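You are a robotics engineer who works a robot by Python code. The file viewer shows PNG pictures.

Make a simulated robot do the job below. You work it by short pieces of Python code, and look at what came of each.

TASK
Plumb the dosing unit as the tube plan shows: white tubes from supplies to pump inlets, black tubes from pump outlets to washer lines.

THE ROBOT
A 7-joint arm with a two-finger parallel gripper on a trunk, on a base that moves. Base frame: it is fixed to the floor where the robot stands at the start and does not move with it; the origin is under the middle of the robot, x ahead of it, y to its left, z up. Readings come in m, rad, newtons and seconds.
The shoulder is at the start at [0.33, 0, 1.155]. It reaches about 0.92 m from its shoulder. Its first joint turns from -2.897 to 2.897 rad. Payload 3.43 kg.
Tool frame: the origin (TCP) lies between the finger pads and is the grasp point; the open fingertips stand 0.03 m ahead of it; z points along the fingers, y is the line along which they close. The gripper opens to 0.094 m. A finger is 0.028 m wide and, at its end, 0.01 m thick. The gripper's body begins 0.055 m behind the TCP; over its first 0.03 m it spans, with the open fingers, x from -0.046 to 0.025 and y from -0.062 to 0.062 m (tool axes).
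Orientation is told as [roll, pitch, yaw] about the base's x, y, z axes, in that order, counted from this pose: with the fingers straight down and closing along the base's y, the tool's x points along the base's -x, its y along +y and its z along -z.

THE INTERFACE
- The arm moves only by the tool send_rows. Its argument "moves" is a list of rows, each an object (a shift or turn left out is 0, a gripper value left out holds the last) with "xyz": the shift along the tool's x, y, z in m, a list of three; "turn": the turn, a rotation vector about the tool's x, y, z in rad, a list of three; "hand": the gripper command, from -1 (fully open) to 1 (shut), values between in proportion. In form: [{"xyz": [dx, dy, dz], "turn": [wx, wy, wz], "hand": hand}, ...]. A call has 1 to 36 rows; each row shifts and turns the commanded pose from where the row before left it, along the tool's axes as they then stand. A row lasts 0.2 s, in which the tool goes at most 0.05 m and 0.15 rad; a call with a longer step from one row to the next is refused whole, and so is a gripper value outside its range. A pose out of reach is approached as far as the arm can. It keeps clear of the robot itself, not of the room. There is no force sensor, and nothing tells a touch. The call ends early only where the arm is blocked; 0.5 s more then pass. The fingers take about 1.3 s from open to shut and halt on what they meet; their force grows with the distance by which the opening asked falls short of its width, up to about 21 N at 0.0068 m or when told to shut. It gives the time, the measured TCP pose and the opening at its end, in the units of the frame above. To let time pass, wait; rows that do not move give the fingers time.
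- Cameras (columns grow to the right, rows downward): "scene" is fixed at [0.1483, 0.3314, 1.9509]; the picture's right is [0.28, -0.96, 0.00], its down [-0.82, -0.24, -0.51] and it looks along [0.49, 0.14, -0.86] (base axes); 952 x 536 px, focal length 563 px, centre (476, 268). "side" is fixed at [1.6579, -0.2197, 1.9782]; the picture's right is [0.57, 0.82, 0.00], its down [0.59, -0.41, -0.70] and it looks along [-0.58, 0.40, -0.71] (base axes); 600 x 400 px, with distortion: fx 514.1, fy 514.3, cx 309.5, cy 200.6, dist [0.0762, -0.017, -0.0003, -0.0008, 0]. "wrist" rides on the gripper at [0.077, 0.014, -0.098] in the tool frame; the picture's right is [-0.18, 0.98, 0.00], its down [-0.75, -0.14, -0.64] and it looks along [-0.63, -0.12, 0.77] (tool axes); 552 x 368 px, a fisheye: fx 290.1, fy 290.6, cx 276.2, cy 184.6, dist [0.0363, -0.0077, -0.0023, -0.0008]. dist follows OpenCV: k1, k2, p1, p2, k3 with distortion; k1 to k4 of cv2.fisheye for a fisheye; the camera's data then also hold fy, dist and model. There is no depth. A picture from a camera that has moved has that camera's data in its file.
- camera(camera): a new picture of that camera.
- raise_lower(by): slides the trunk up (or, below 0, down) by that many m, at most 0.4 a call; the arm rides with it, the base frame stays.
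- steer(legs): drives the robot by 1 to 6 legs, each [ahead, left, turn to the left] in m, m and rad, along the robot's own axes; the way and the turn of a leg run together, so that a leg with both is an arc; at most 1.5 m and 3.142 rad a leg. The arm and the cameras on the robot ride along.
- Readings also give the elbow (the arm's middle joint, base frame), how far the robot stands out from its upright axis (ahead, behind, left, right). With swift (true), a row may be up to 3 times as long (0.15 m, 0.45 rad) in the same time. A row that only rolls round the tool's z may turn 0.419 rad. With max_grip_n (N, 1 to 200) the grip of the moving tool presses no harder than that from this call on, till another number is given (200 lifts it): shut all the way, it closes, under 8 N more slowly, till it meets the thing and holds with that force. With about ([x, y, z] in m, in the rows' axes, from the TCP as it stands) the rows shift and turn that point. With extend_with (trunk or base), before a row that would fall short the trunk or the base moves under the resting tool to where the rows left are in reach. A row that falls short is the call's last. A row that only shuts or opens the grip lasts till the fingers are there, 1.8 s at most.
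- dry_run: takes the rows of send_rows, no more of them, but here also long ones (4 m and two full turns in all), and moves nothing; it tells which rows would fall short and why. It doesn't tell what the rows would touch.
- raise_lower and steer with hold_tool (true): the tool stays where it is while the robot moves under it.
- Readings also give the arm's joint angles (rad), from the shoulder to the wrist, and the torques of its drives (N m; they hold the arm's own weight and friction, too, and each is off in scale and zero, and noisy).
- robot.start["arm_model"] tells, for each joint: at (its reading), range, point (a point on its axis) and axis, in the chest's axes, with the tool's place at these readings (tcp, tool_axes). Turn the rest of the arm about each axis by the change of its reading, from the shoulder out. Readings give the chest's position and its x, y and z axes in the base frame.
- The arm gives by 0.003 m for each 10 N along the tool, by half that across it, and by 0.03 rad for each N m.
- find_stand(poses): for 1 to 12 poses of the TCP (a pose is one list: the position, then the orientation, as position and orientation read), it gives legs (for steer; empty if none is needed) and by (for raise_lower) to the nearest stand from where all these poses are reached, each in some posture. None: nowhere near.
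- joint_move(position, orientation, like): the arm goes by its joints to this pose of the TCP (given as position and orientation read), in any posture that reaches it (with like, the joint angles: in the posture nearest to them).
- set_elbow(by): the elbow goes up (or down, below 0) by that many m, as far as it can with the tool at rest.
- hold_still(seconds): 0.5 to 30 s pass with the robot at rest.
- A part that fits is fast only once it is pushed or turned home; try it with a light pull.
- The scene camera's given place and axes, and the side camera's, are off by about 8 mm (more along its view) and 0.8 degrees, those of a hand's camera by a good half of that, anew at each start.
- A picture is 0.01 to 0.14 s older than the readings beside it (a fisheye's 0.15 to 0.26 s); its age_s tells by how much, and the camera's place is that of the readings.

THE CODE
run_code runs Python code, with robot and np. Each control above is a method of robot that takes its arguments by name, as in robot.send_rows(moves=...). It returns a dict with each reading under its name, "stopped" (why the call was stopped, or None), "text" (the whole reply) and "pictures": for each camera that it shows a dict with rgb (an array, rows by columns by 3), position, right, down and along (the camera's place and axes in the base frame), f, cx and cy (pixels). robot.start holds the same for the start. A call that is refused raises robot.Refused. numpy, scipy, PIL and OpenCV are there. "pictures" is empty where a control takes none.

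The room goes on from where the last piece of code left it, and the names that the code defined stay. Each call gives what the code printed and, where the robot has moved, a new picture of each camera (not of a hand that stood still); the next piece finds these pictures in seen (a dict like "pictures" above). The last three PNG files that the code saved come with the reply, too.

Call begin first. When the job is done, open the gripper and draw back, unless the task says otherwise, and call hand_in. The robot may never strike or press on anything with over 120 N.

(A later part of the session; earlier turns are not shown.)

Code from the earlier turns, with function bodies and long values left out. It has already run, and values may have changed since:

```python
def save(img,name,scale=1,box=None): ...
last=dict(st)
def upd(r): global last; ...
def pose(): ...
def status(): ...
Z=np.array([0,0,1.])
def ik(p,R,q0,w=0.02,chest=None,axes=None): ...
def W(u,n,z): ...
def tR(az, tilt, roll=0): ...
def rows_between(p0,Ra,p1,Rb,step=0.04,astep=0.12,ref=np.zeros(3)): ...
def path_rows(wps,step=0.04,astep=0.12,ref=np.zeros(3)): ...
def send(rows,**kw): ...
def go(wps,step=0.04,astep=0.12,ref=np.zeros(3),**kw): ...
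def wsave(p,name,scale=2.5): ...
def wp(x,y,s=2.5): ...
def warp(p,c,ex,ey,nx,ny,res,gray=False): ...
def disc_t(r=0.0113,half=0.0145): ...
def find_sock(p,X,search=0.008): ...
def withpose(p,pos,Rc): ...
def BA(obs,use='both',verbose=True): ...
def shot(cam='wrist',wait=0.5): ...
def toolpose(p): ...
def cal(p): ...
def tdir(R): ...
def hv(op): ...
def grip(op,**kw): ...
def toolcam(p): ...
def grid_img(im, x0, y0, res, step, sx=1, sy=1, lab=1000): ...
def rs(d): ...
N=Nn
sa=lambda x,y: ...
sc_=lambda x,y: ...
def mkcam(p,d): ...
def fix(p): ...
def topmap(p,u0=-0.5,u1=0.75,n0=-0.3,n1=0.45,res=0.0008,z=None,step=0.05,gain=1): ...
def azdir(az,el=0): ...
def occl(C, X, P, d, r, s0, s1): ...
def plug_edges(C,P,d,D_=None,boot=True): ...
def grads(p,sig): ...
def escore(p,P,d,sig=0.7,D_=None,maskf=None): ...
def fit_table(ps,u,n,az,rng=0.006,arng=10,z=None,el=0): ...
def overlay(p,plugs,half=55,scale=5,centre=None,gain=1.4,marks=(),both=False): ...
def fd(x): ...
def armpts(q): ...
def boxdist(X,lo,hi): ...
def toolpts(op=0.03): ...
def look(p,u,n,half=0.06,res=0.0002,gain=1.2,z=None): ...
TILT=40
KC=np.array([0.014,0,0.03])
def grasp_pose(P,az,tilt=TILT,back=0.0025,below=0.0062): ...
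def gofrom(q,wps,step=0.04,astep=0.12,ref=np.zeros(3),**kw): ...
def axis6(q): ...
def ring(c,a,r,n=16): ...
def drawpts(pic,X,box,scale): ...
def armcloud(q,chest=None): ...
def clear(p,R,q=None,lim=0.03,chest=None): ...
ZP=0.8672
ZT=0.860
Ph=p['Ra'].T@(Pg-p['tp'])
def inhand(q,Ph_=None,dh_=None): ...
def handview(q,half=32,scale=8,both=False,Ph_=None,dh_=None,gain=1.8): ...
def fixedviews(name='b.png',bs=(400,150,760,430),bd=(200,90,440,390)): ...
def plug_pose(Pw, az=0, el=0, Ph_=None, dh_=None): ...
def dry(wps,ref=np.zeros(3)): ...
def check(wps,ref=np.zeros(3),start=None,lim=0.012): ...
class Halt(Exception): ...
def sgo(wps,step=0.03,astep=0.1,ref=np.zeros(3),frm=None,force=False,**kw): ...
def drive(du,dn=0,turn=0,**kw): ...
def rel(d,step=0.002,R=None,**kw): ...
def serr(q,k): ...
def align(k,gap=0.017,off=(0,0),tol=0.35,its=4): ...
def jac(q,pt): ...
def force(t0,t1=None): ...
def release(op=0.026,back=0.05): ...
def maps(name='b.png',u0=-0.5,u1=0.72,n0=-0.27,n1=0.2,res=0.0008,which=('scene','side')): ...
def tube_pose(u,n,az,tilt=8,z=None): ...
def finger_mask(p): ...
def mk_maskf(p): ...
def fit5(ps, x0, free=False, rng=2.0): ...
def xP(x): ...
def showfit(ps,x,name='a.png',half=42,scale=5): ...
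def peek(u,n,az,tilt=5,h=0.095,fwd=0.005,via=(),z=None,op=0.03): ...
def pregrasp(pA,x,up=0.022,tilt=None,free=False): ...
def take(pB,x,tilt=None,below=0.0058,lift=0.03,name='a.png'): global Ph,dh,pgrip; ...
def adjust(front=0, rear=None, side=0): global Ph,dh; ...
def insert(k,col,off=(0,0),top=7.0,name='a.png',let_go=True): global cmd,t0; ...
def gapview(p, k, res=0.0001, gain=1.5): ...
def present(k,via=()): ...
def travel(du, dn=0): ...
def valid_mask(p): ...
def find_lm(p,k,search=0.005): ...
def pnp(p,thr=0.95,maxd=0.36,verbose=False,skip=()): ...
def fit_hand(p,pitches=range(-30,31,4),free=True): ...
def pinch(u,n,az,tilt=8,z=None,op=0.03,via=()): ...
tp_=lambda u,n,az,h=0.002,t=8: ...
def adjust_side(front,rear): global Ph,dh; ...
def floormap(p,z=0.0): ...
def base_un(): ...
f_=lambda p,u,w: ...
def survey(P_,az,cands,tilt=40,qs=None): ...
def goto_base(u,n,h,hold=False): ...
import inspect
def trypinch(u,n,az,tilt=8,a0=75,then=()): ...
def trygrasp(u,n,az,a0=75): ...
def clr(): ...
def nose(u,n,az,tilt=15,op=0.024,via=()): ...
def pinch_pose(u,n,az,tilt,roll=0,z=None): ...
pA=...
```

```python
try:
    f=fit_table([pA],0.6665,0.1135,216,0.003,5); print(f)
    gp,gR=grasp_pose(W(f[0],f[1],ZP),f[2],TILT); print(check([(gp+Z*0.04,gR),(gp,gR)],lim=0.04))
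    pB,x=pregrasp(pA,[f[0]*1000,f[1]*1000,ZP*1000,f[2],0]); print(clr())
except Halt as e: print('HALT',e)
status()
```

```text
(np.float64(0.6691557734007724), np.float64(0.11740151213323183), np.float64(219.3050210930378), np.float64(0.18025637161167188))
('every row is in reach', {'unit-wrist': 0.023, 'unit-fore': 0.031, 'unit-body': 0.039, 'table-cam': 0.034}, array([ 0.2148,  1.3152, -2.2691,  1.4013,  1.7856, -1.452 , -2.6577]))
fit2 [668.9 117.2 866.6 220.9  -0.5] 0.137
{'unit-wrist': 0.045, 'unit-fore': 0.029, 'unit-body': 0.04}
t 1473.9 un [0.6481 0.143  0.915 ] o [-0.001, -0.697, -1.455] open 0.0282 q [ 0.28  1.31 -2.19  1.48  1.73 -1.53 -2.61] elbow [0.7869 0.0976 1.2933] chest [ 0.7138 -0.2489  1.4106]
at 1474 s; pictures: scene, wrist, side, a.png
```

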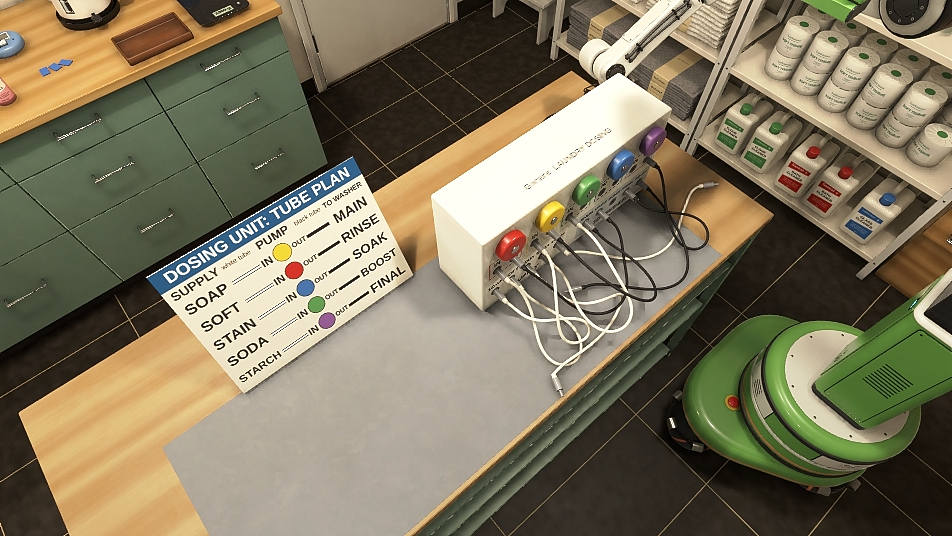

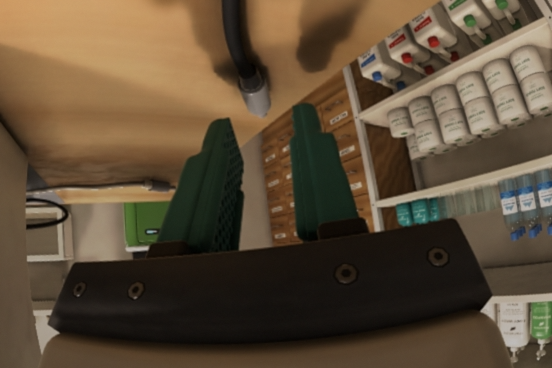

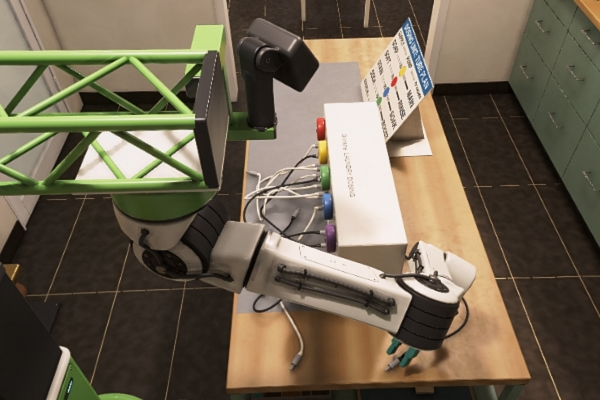

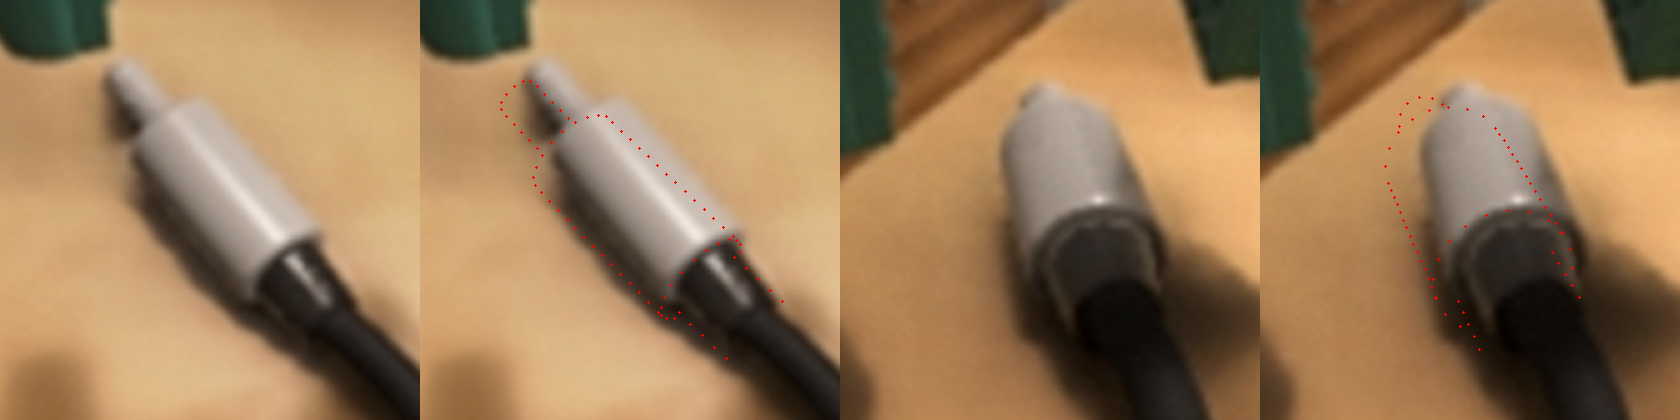

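```python
x,sc=fit5([pA,pB],[666.2,114.6,866.8,215,0],rng=0.5); print(x.round(1),sc); showfit([pA,pB],x)
x1=np.array([666.1,114.6,866.8,215,0.3]); showfit([pA,pB],x1,name='b.png')
```

```text
[666.2 113.9 866.9 215.5   1.1] 0.15388730982367796
at 1474 s; pictures: a.png, b.png
```

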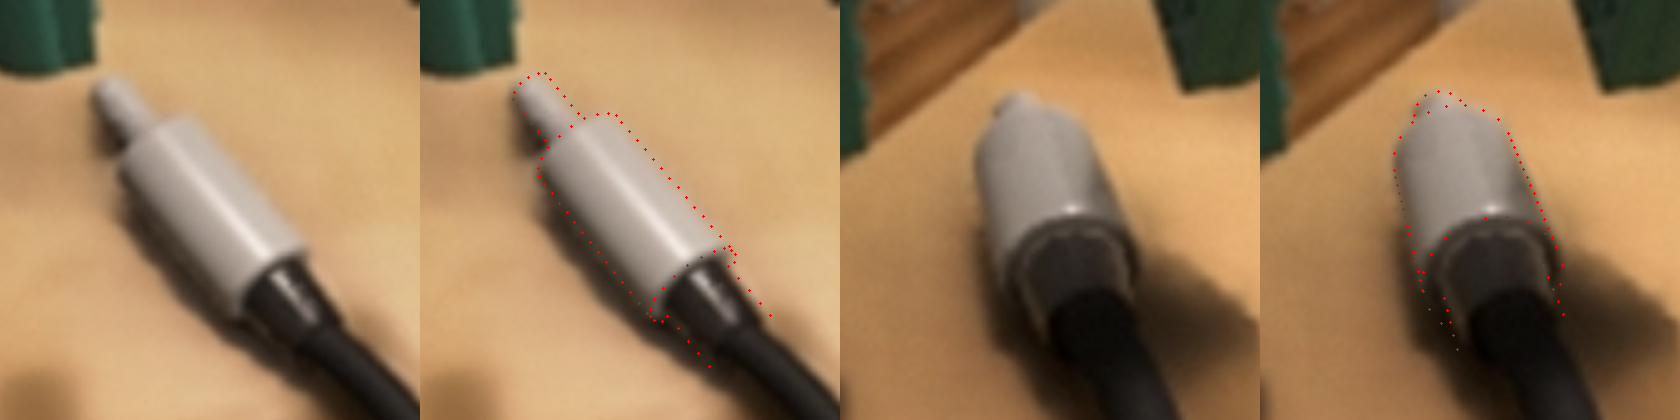

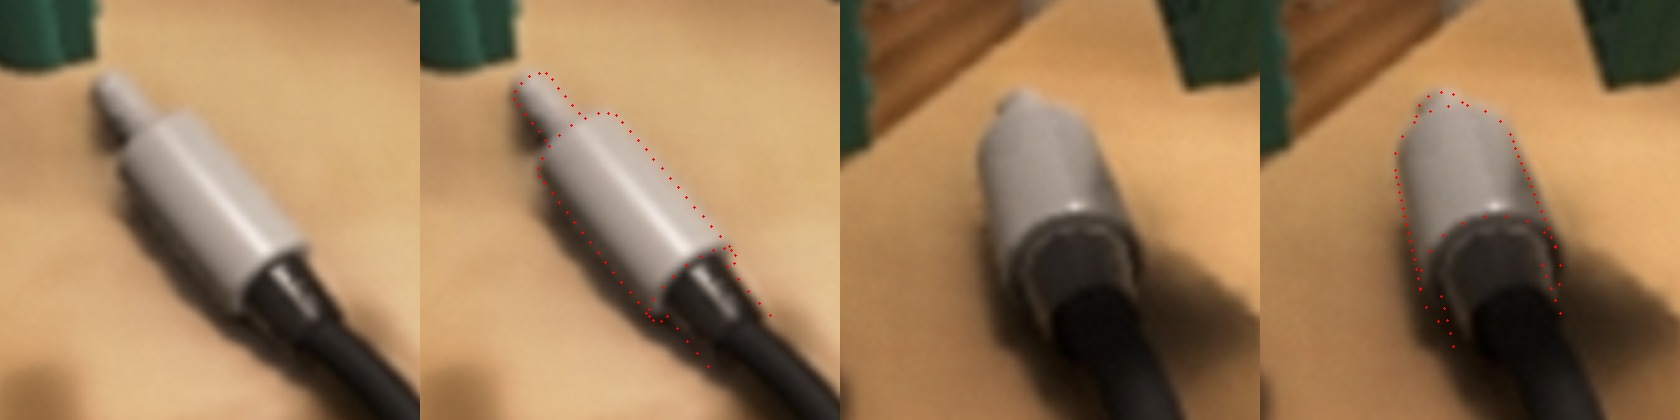

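```python
try:
    x=np.array([666.2,114.3,866.9,215.3,0.4])
    p=take(pB,x,below=0.0063,name='b.png'); print(clr())
    sgo([plug_pose(W(0.665,0.14,0.99),205,8),plug_pose(W(0.64,0.19,1.12),165,15),plug_pose(W(0.60,0.24,1.25),115,22)],step=0.02,astep=0.08,ref=Ph)
    a=shot('side')['rgb']; save(a,'a.png'); status()
    sgo([plug_pose(W(0.61,0.27,1.38),65,30),plug_pose(W(0.63,0.28,1.48),35,35)],step=0.02,astep=0.08,ref=Ph)
except Halt as e: print('HALT',e)
status()
```

```text
Ph [-0.0088  0.0009  0.0408] dh [-0.7721 -0.0073  0.6354]
opening 0.0127
{'unit-fore': 0.034, 'unit-body': 0.042}
t 1485.0 un [0.6364 0.2579 1.2632] o [0.006, -1.074, 3.007] open 0.0127 q [ 0.81  1.45 -1.41  1.52  2.48 -1.42 -1.31] elbow [0.9579 0.0318 1.371 ] chest [ 0.7139 -0.2489  1.4107]
t 1489.5 un [0.6541 0.2456 1.4805] o [-0.003, -1.306, 1.621] open 0.0127 q [ 1.13  1.47 -1.22  2.45  0.85 -0.91  0.92] elbow [ 1.0362 -0.067   1.3788] chest [ 0.7166 -0.2497  1.4043]
at 1490 s; pictures: scene, wrist, side, b.png, a.png
```

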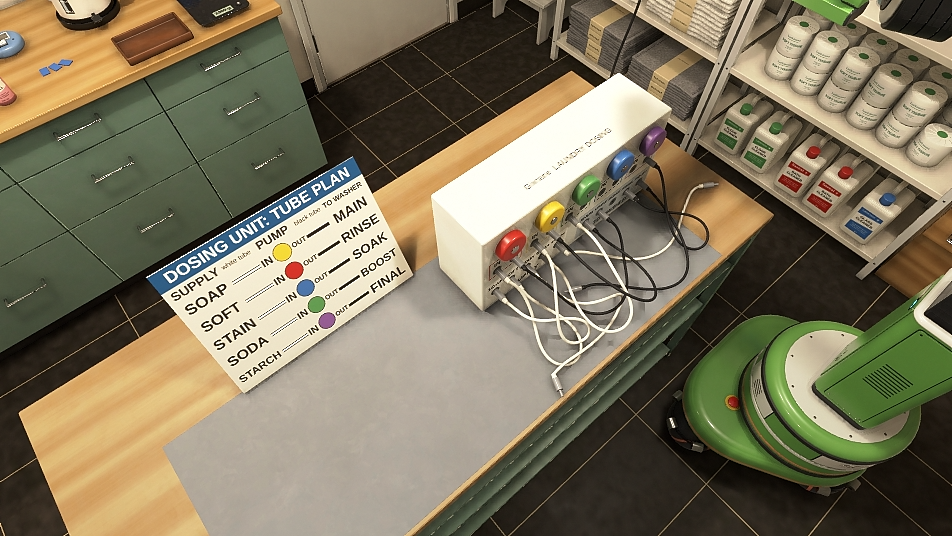

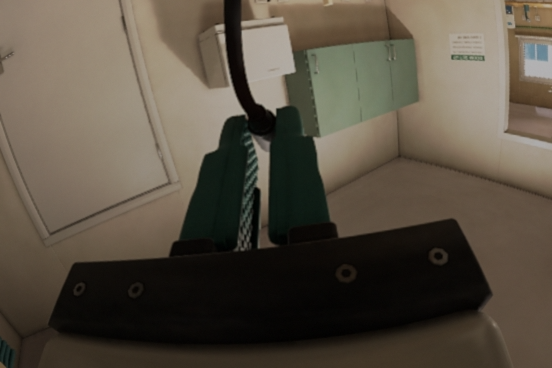

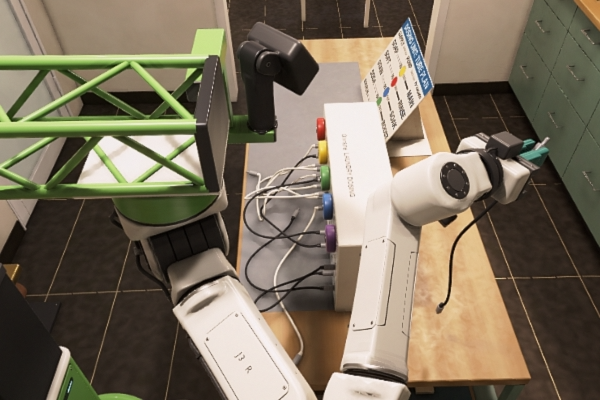

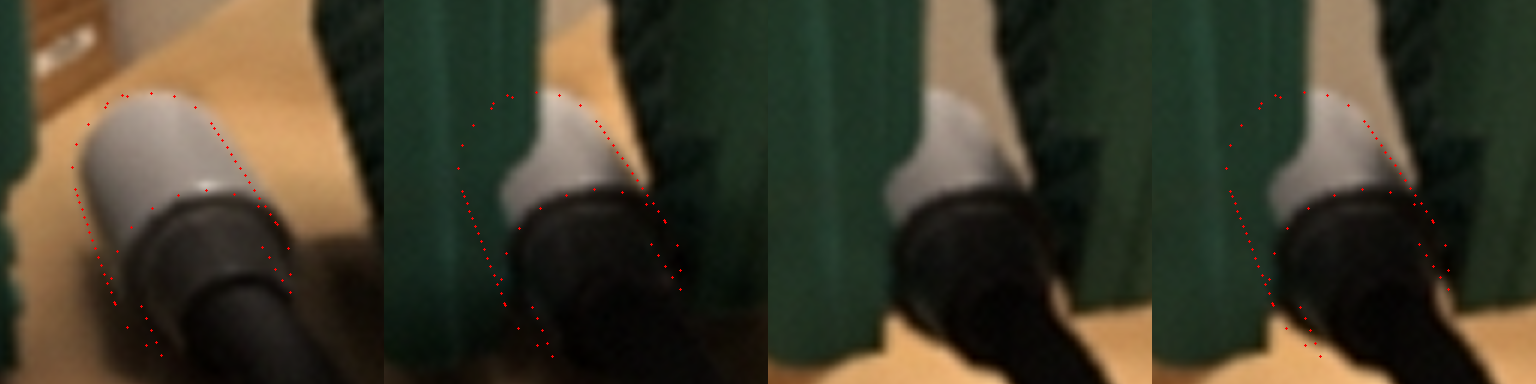

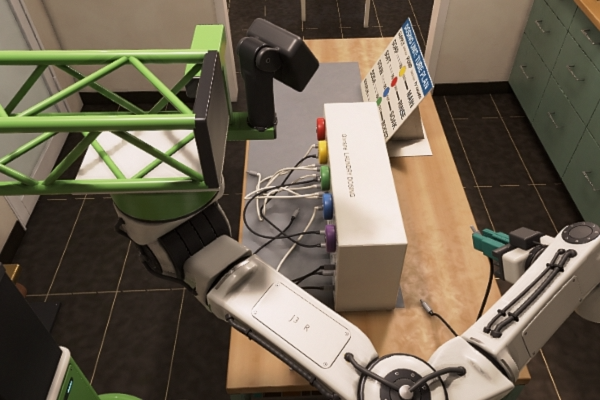

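```python
try:
    goto_base(0.58,-0.655,42,True); goto_base(0.38,-0.70,18,True)
    sgo([plug_pose(W(0.64,0.12,1.48),25,35)],step=0.015,astep=0.08,ref=Ph)
    goto_base(0.17,-0.71,0,True); goto_base(0.02,-0.71,0,True); status()
    upd(robot.hold_still(seconds=3))
    sgo([plug_pose(W(0.645,0.09,1.40),25,35)],step=0.008,astep=0.08,ref=Ph)
    fixedviews('a.png',bs=(560,20,820,280),bd=(230,150,450,400))
except Halt as e: print('HALT',e)
status()
```

```text
t 1514.3 un [0.6563 0.0853 1.4831] o [0.01, -1.3, 1.431] open 0.0127 q [ 0.29  1.57 -1.05  1.35  1.97 -0.88 -0.47] elbow [ 0.6535 -0.4009  1.4076] chest [ 0.3045 -0.5333  1.3927]
t 1519.9 un [0.6632 0.0517 1.4015] o [0.006, -1.302, 1.445] open 0.0127 q [ 0.41  1.41 -1.12  1.52  1.94 -0.82 -0.52] elbow [ 0.6649 -0.4449  1.3549] chest [ 0.3052 -0.5332  1.3955]
at 1520 s; pictures: scene, wrist, side, a.png
```

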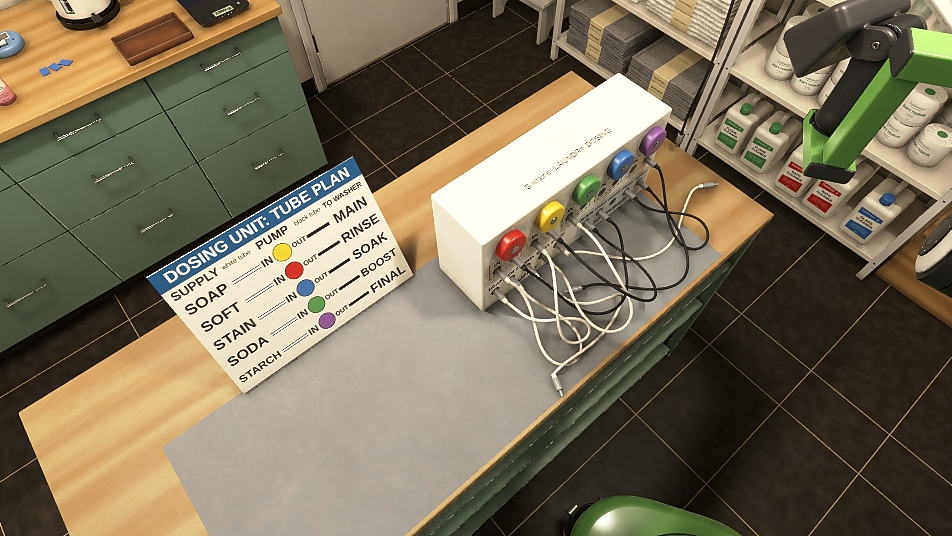

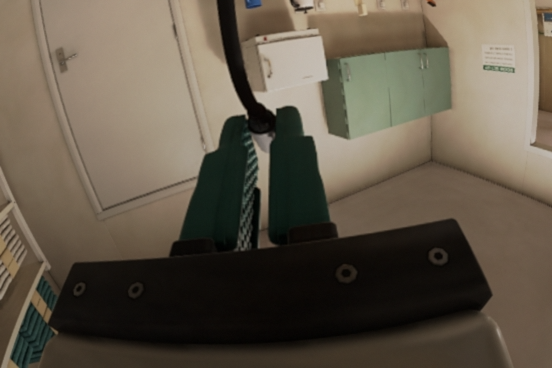

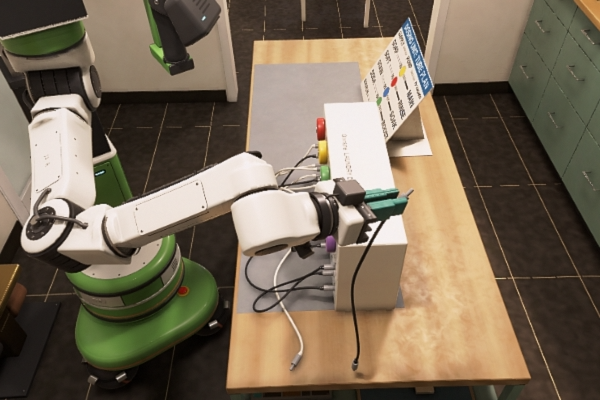

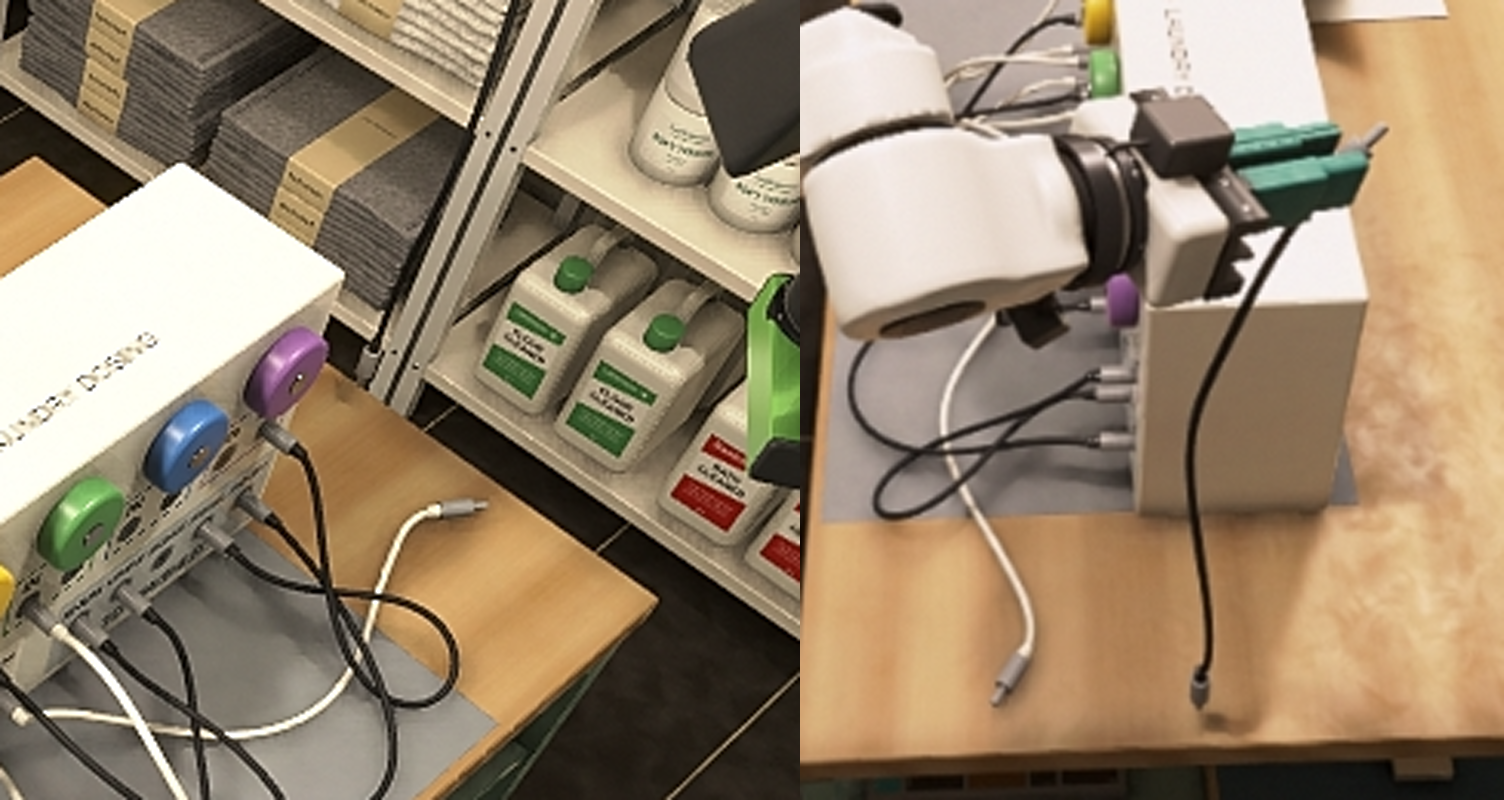

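```python
try:
    sgo([plug_pose(W(0.575,0.10,1.40),45,35)],step=0.006,astep=0.04,ref=Ph); upd(robot.hold_still(seconds=2))
    sgo([plug_pose(W(0.575,0.10,1.375),45,35)],step=0.006,astep=0.04,ref=Ph)
    a=shot('side',0.5)['rgb'][150:400,230:450]
    sgo([plug_pose(W(0.575,0.04,1.35),48,33),plug_pose(W(0.575,-0.03,1.31),50,30)],step=0.008,astep=0.05,ref=Ph)
    b=shot('side',0.5)['rgb'][150:400,230:450]
    save(np.hstack([a,b]),'a.png',scale=3)
except Halt as e: print('HALT',e)
status()
```

```text
t 1534.1 un [ 0.6077 -0.0559  1.3153] o [-0.008, -1.21, 1.887] open 0.0127 q [ 0.54  1.2  -1.06  1.67  2.12 -1.26 -0.84] elbow [ 0.653  -0.4905  1.2847] chest [ 0.3049 -0.5328  1.4044]
at 1534 s; pictures: scene, wrist, side, a.png
```

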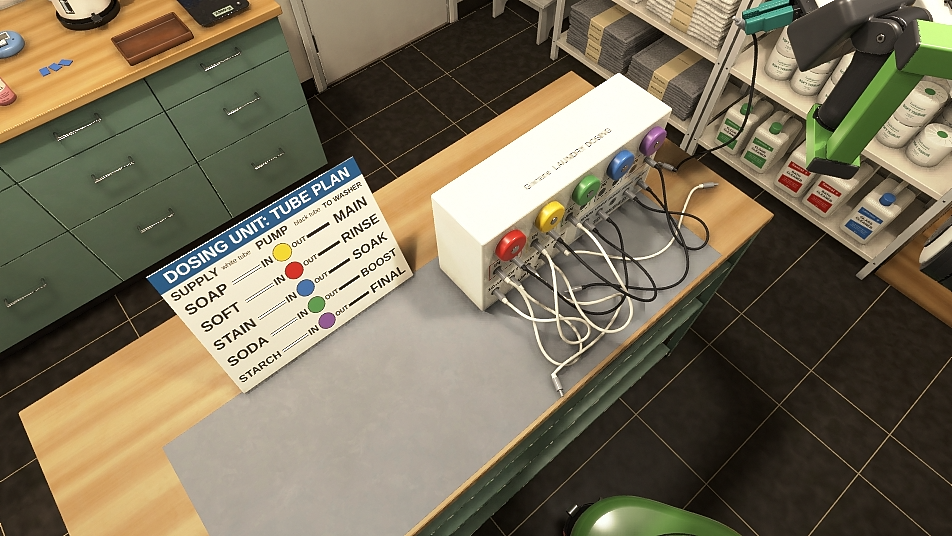

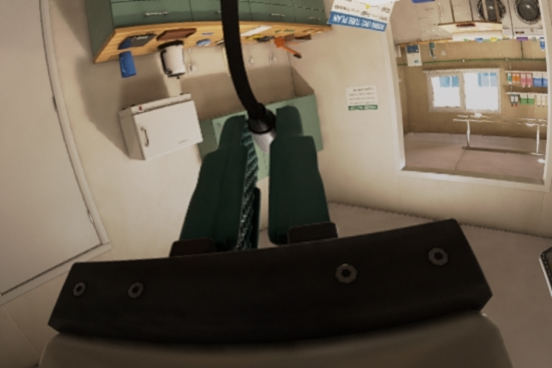

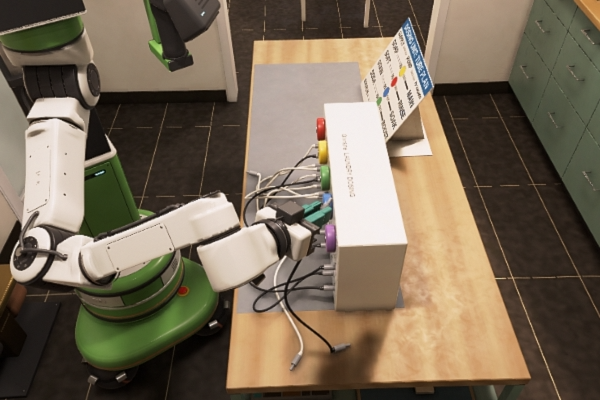

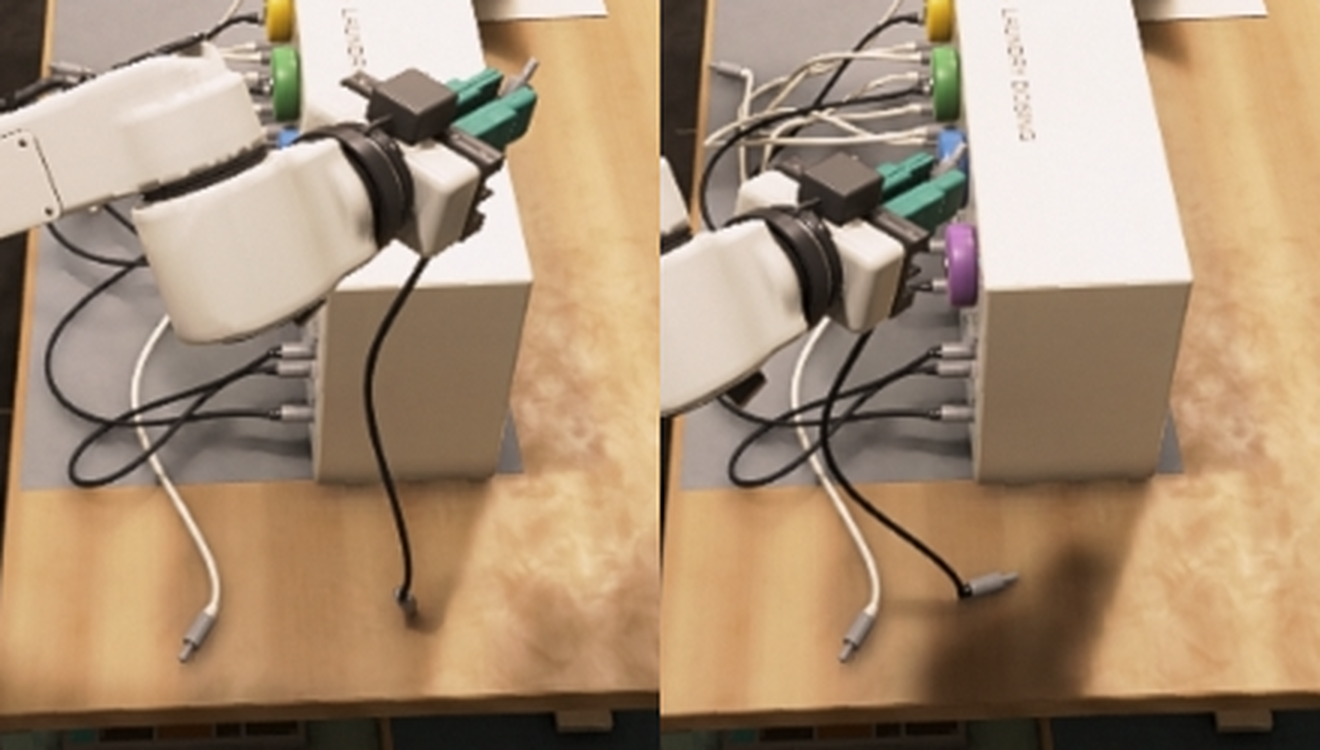

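```python
try:
    drive(-0.13,hold_tool=True)
    sgo([plug_pose(W(0.56,-0.10,1.22),45,22),plug_pose(W(0.50,-0.125,1.13),30,12)],step=0.01,astep=0.05,ref=Ph)
    a=shot('side',0.5)['rgb'][150:400,200:420]
    sgo([plug_pose(W(0.42,-0.115,1.06),12,4),plug_pose(W(0.388,-0.09,1.01),0,0)],step=0.01,astep=0.05,ref=Ph)
    b=shot('side',0.5)['rgb'][150:400,200:420]
    save(np.hstack([a,b]),'a.png',scale=3)
except Halt as e: print('HALT',e)
status()
```

```text
t 1550.9 un [ 0.3885 -0.121   1.0343] o [-0.013, -0.689, 1.018] open 0.0127 q [ 0.96  0.59 -1.87  2.22  0.46 -1.28  0.2 ] elbow [ 0.3701 -0.5747  1.0909] chest [ 0.1744 -0.5324  1.4059]
at 1551 s; pictures: scene, wrist, side, a.png
```

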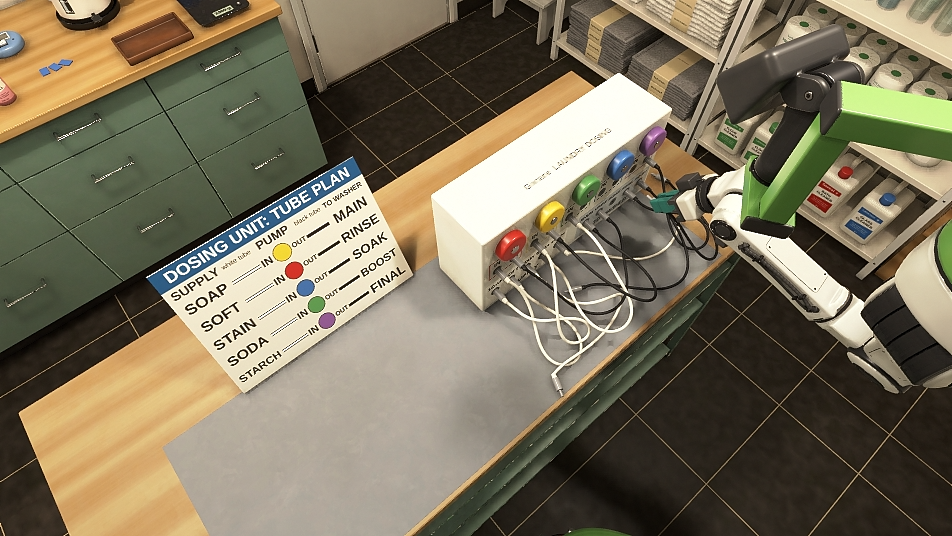

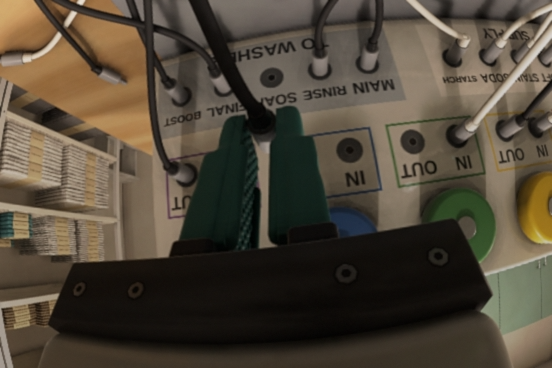

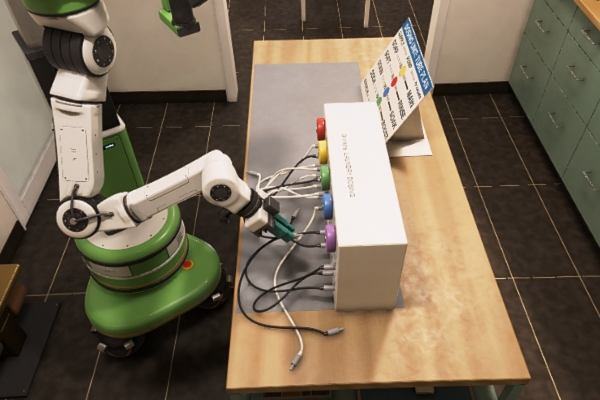

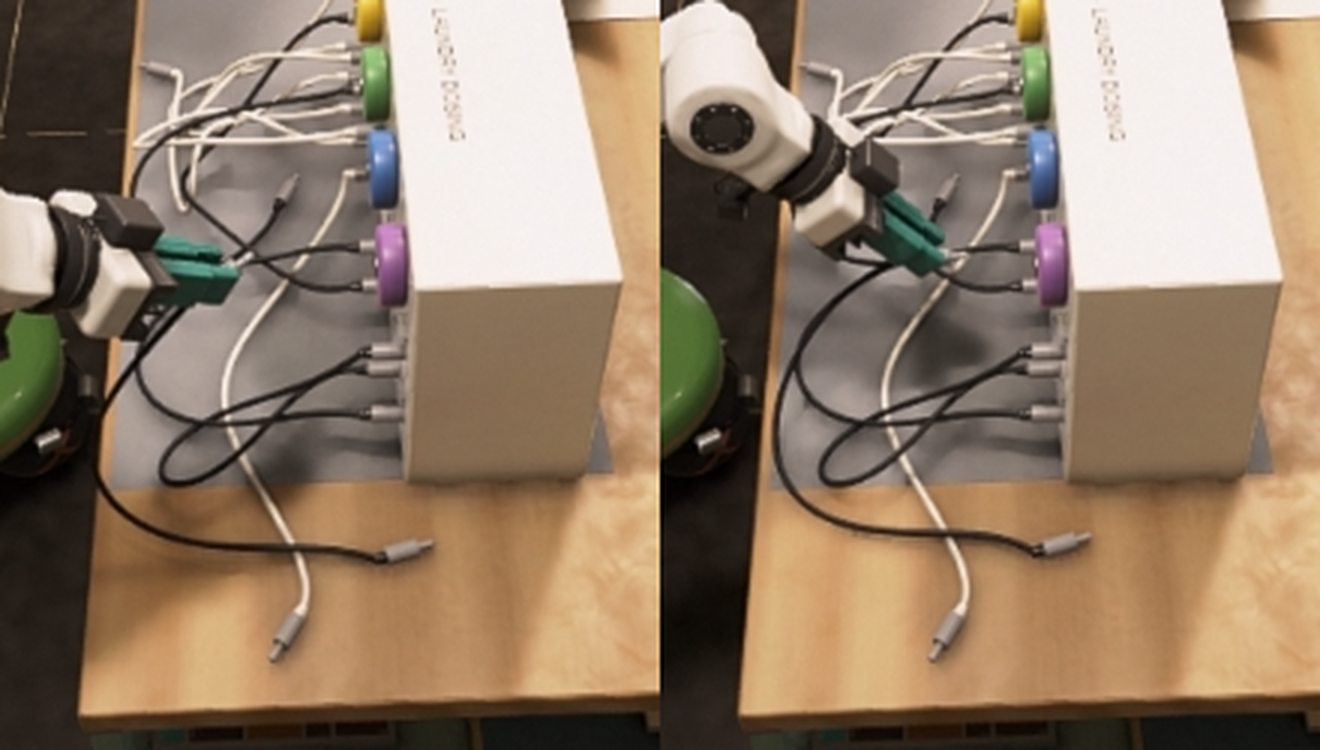

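```python
try:
    upd(robot.set_elbow(by=0.06))
    p=present('L8')
except Halt as e: print('HALT',e)
```

```text
pnp 3 [ 0.  -0.3  0.9  0.  -0.3  0.1] rms 0.05
t 1554.7 un [ 0.3926 -0.057   0.9414] o [0.008, -0.686, 1.006] open 0.0127 q [ 0.68  0.74 -1.92  1.84  0.43 -0.9   0.42] elbow [ 0.4155 -0.5253  1.1218] chest [ 0.1744 -0.5324  1.4057]
at 1555 s; pictures: scene, wrist, side, a.png
```

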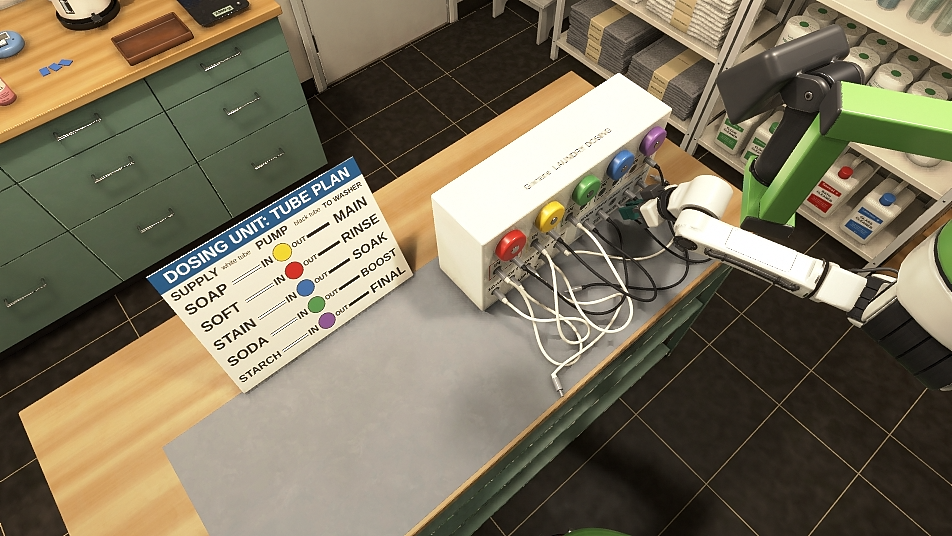

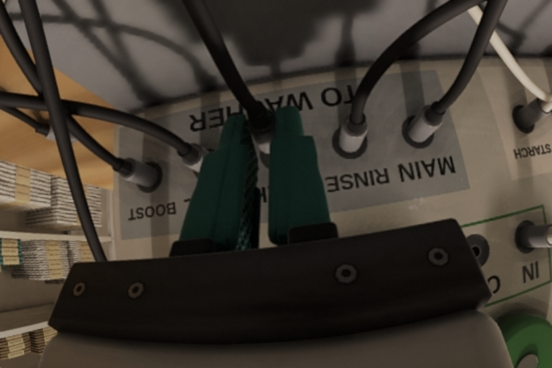

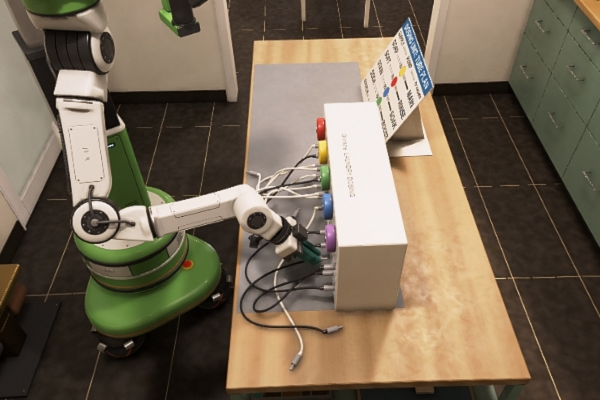

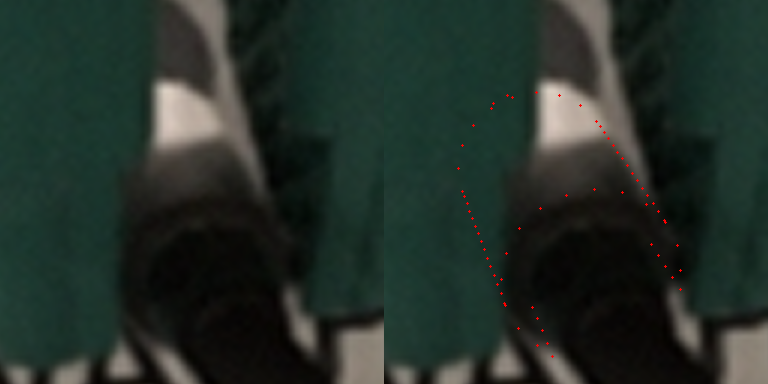

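```python
adjust(2.0,-1.3)
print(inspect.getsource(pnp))
try:
    q=align('L8',gap=0.017)
    q=pnp(shot(),verbose=True)
    save(handview(q,both=True,gain=2.4,scale=7),'b.png')
except Halt as e:
    print('HALT',e)
status()
```

```text
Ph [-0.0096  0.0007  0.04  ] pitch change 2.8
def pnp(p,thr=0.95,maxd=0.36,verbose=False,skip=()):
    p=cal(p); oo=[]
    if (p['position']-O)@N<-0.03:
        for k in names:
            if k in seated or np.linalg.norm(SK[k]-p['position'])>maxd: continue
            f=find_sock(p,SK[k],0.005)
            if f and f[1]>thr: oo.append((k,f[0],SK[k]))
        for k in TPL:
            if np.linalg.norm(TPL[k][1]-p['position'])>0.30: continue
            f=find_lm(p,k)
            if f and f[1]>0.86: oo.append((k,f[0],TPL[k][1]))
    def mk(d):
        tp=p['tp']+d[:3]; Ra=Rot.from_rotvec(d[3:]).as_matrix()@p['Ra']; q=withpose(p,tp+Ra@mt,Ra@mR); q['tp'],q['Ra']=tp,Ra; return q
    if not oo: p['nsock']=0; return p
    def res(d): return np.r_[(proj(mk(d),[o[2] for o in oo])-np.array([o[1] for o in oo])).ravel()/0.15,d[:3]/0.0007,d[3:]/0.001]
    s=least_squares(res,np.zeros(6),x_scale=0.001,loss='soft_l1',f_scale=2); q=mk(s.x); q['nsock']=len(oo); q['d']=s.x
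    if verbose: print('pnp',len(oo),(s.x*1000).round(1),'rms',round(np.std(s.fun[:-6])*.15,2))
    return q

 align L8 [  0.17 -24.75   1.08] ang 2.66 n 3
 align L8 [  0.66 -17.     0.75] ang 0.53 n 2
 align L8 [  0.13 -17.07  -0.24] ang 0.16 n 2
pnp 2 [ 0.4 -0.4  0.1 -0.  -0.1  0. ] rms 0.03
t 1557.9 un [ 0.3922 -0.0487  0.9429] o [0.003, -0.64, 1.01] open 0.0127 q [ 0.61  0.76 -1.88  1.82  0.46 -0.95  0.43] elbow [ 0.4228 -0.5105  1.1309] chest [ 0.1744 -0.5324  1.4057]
at 1558 s; pictures: scene, wrist, side, b.png
```

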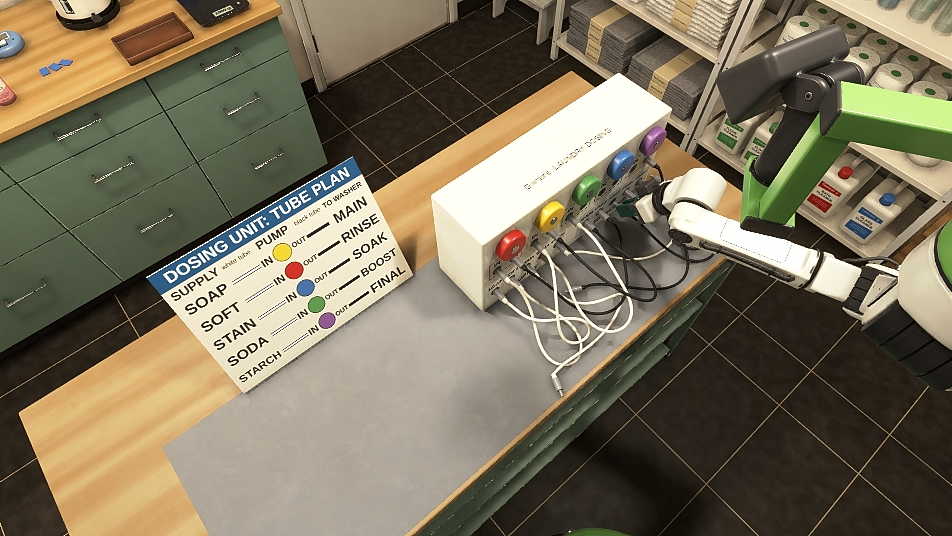

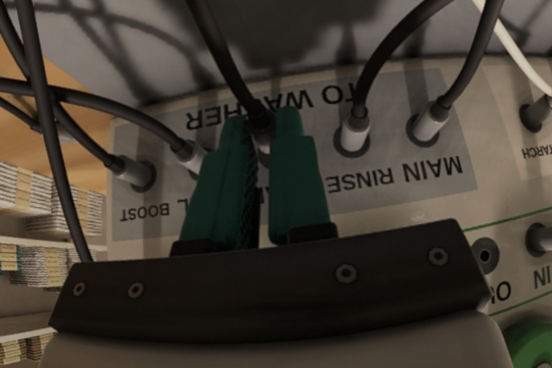

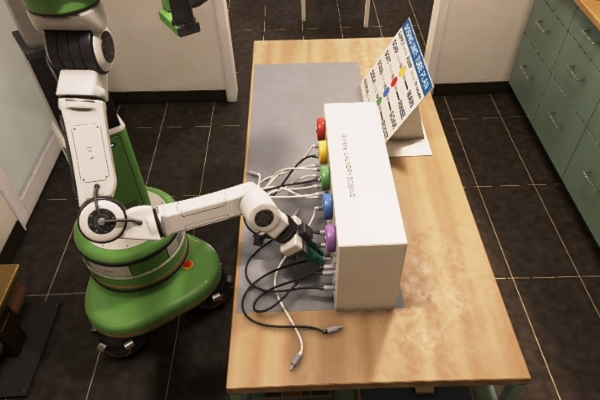

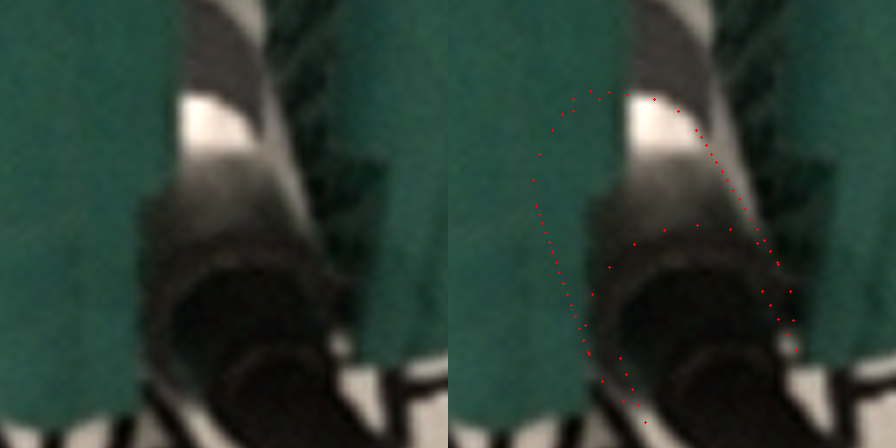

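```python
try:
    insert('L8','B')
except Halt as e:
    print('HALT',e)
status()
```

```text
align L8 [  0.14 -17.05  -0.22] ang 0.16 n 2
 cmd -6.0 meas [ 0.1 -7.2  0. ] 2 0.0127 F [ 0.6  4.  -2.1]
 cmd 1.0 meas [ 0.1 -4.4 -0.5] 2 0.0127 F [ 0.5 13.9 -1.1]
 cmd 5.0 meas [ 0.1 -0.  -0.7] 2 0.0127 F [ 0.9 14.5 -0.4]
 cmd 7.0 meas [ 0.1 -0.  -0.6] 2 0.0127 F [ 2.  18.5  0.1]
 cmd -1.5 meas [-0.  -0.1 -0.4] 2 0.0127 F [-0.5 -4.9  2.2]
SEATED L8 {'L1': 'W', 'L5': 'W', 'L10': 'B', 'L9': 'B', 'U10': 'B', 'L2': 'W', 'U1': 'W', 'L3': 'W', 'L7': 'B', 'U2': 'B', 'L4': 'W', 'U5': 'W', 'U3': 'W', 'L6': 'B', 'U4': 'B', 'L8': 'B'}
t 1569.9 un [ 0.3911 -0.072   1.0225] o [0.005, -0.634, 1.009] open 0.0258 q [ 0.68  0.86 -1.86  2.06  0.54 -1.12  0.48] elbow [ 0.45   -0.5287  1.1515] chest [ 0.1747 -0.5324  1.4053]
at 1570 s; pictures: scene, wrist, side, a.png
```

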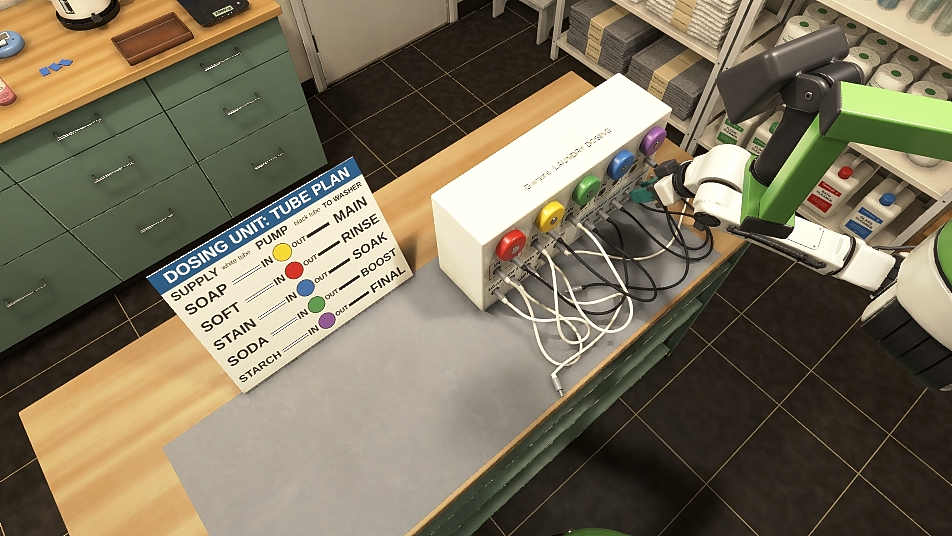

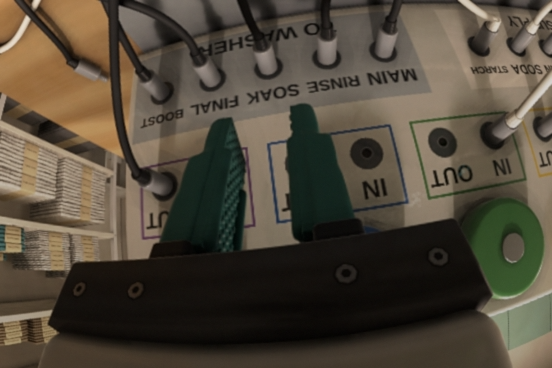

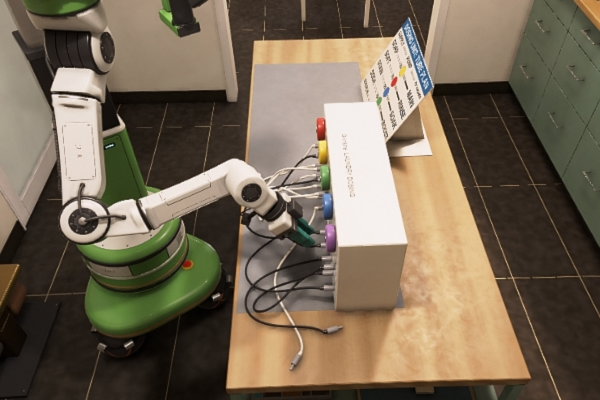

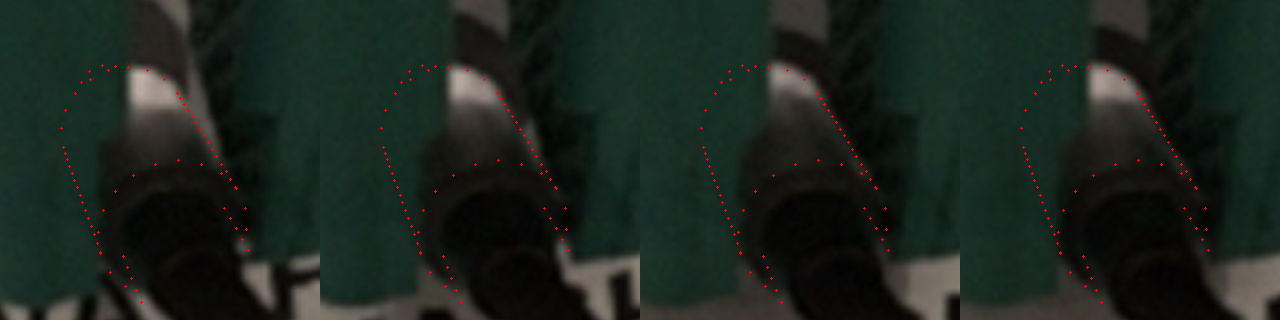

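```python
try:
    sgo([(W(0.39,-0.14,1.12),tR(0,15)),(W(0.40,-0.17,1.14),tR(0,-12))])
    p1=pnp(shot())
    drive(0.2)
    maps('b.png',u0=-0.05,u1=0.72,n0=-0.3,n1=0.05,res=0.0006)
    save(p1['rgb'],'a.png',scale=2.5)
except Halt as e: print('HALT',e)
status()
```

```text
t 1574.8 un [ 0.5987 -0.1704  1.1404] o [-0.001, 0.209, 1.007] open 0.0258 q [ 0.42  1.46 -1.66  2.12  1.56 -1.71  0.7 ] elbow [ 0.7326 -0.4478  1.3631] chest [ 0.3729 -0.5328  1.4059]
at 1575 s; pictures: scene, wrist, side, b.png, a.png
```

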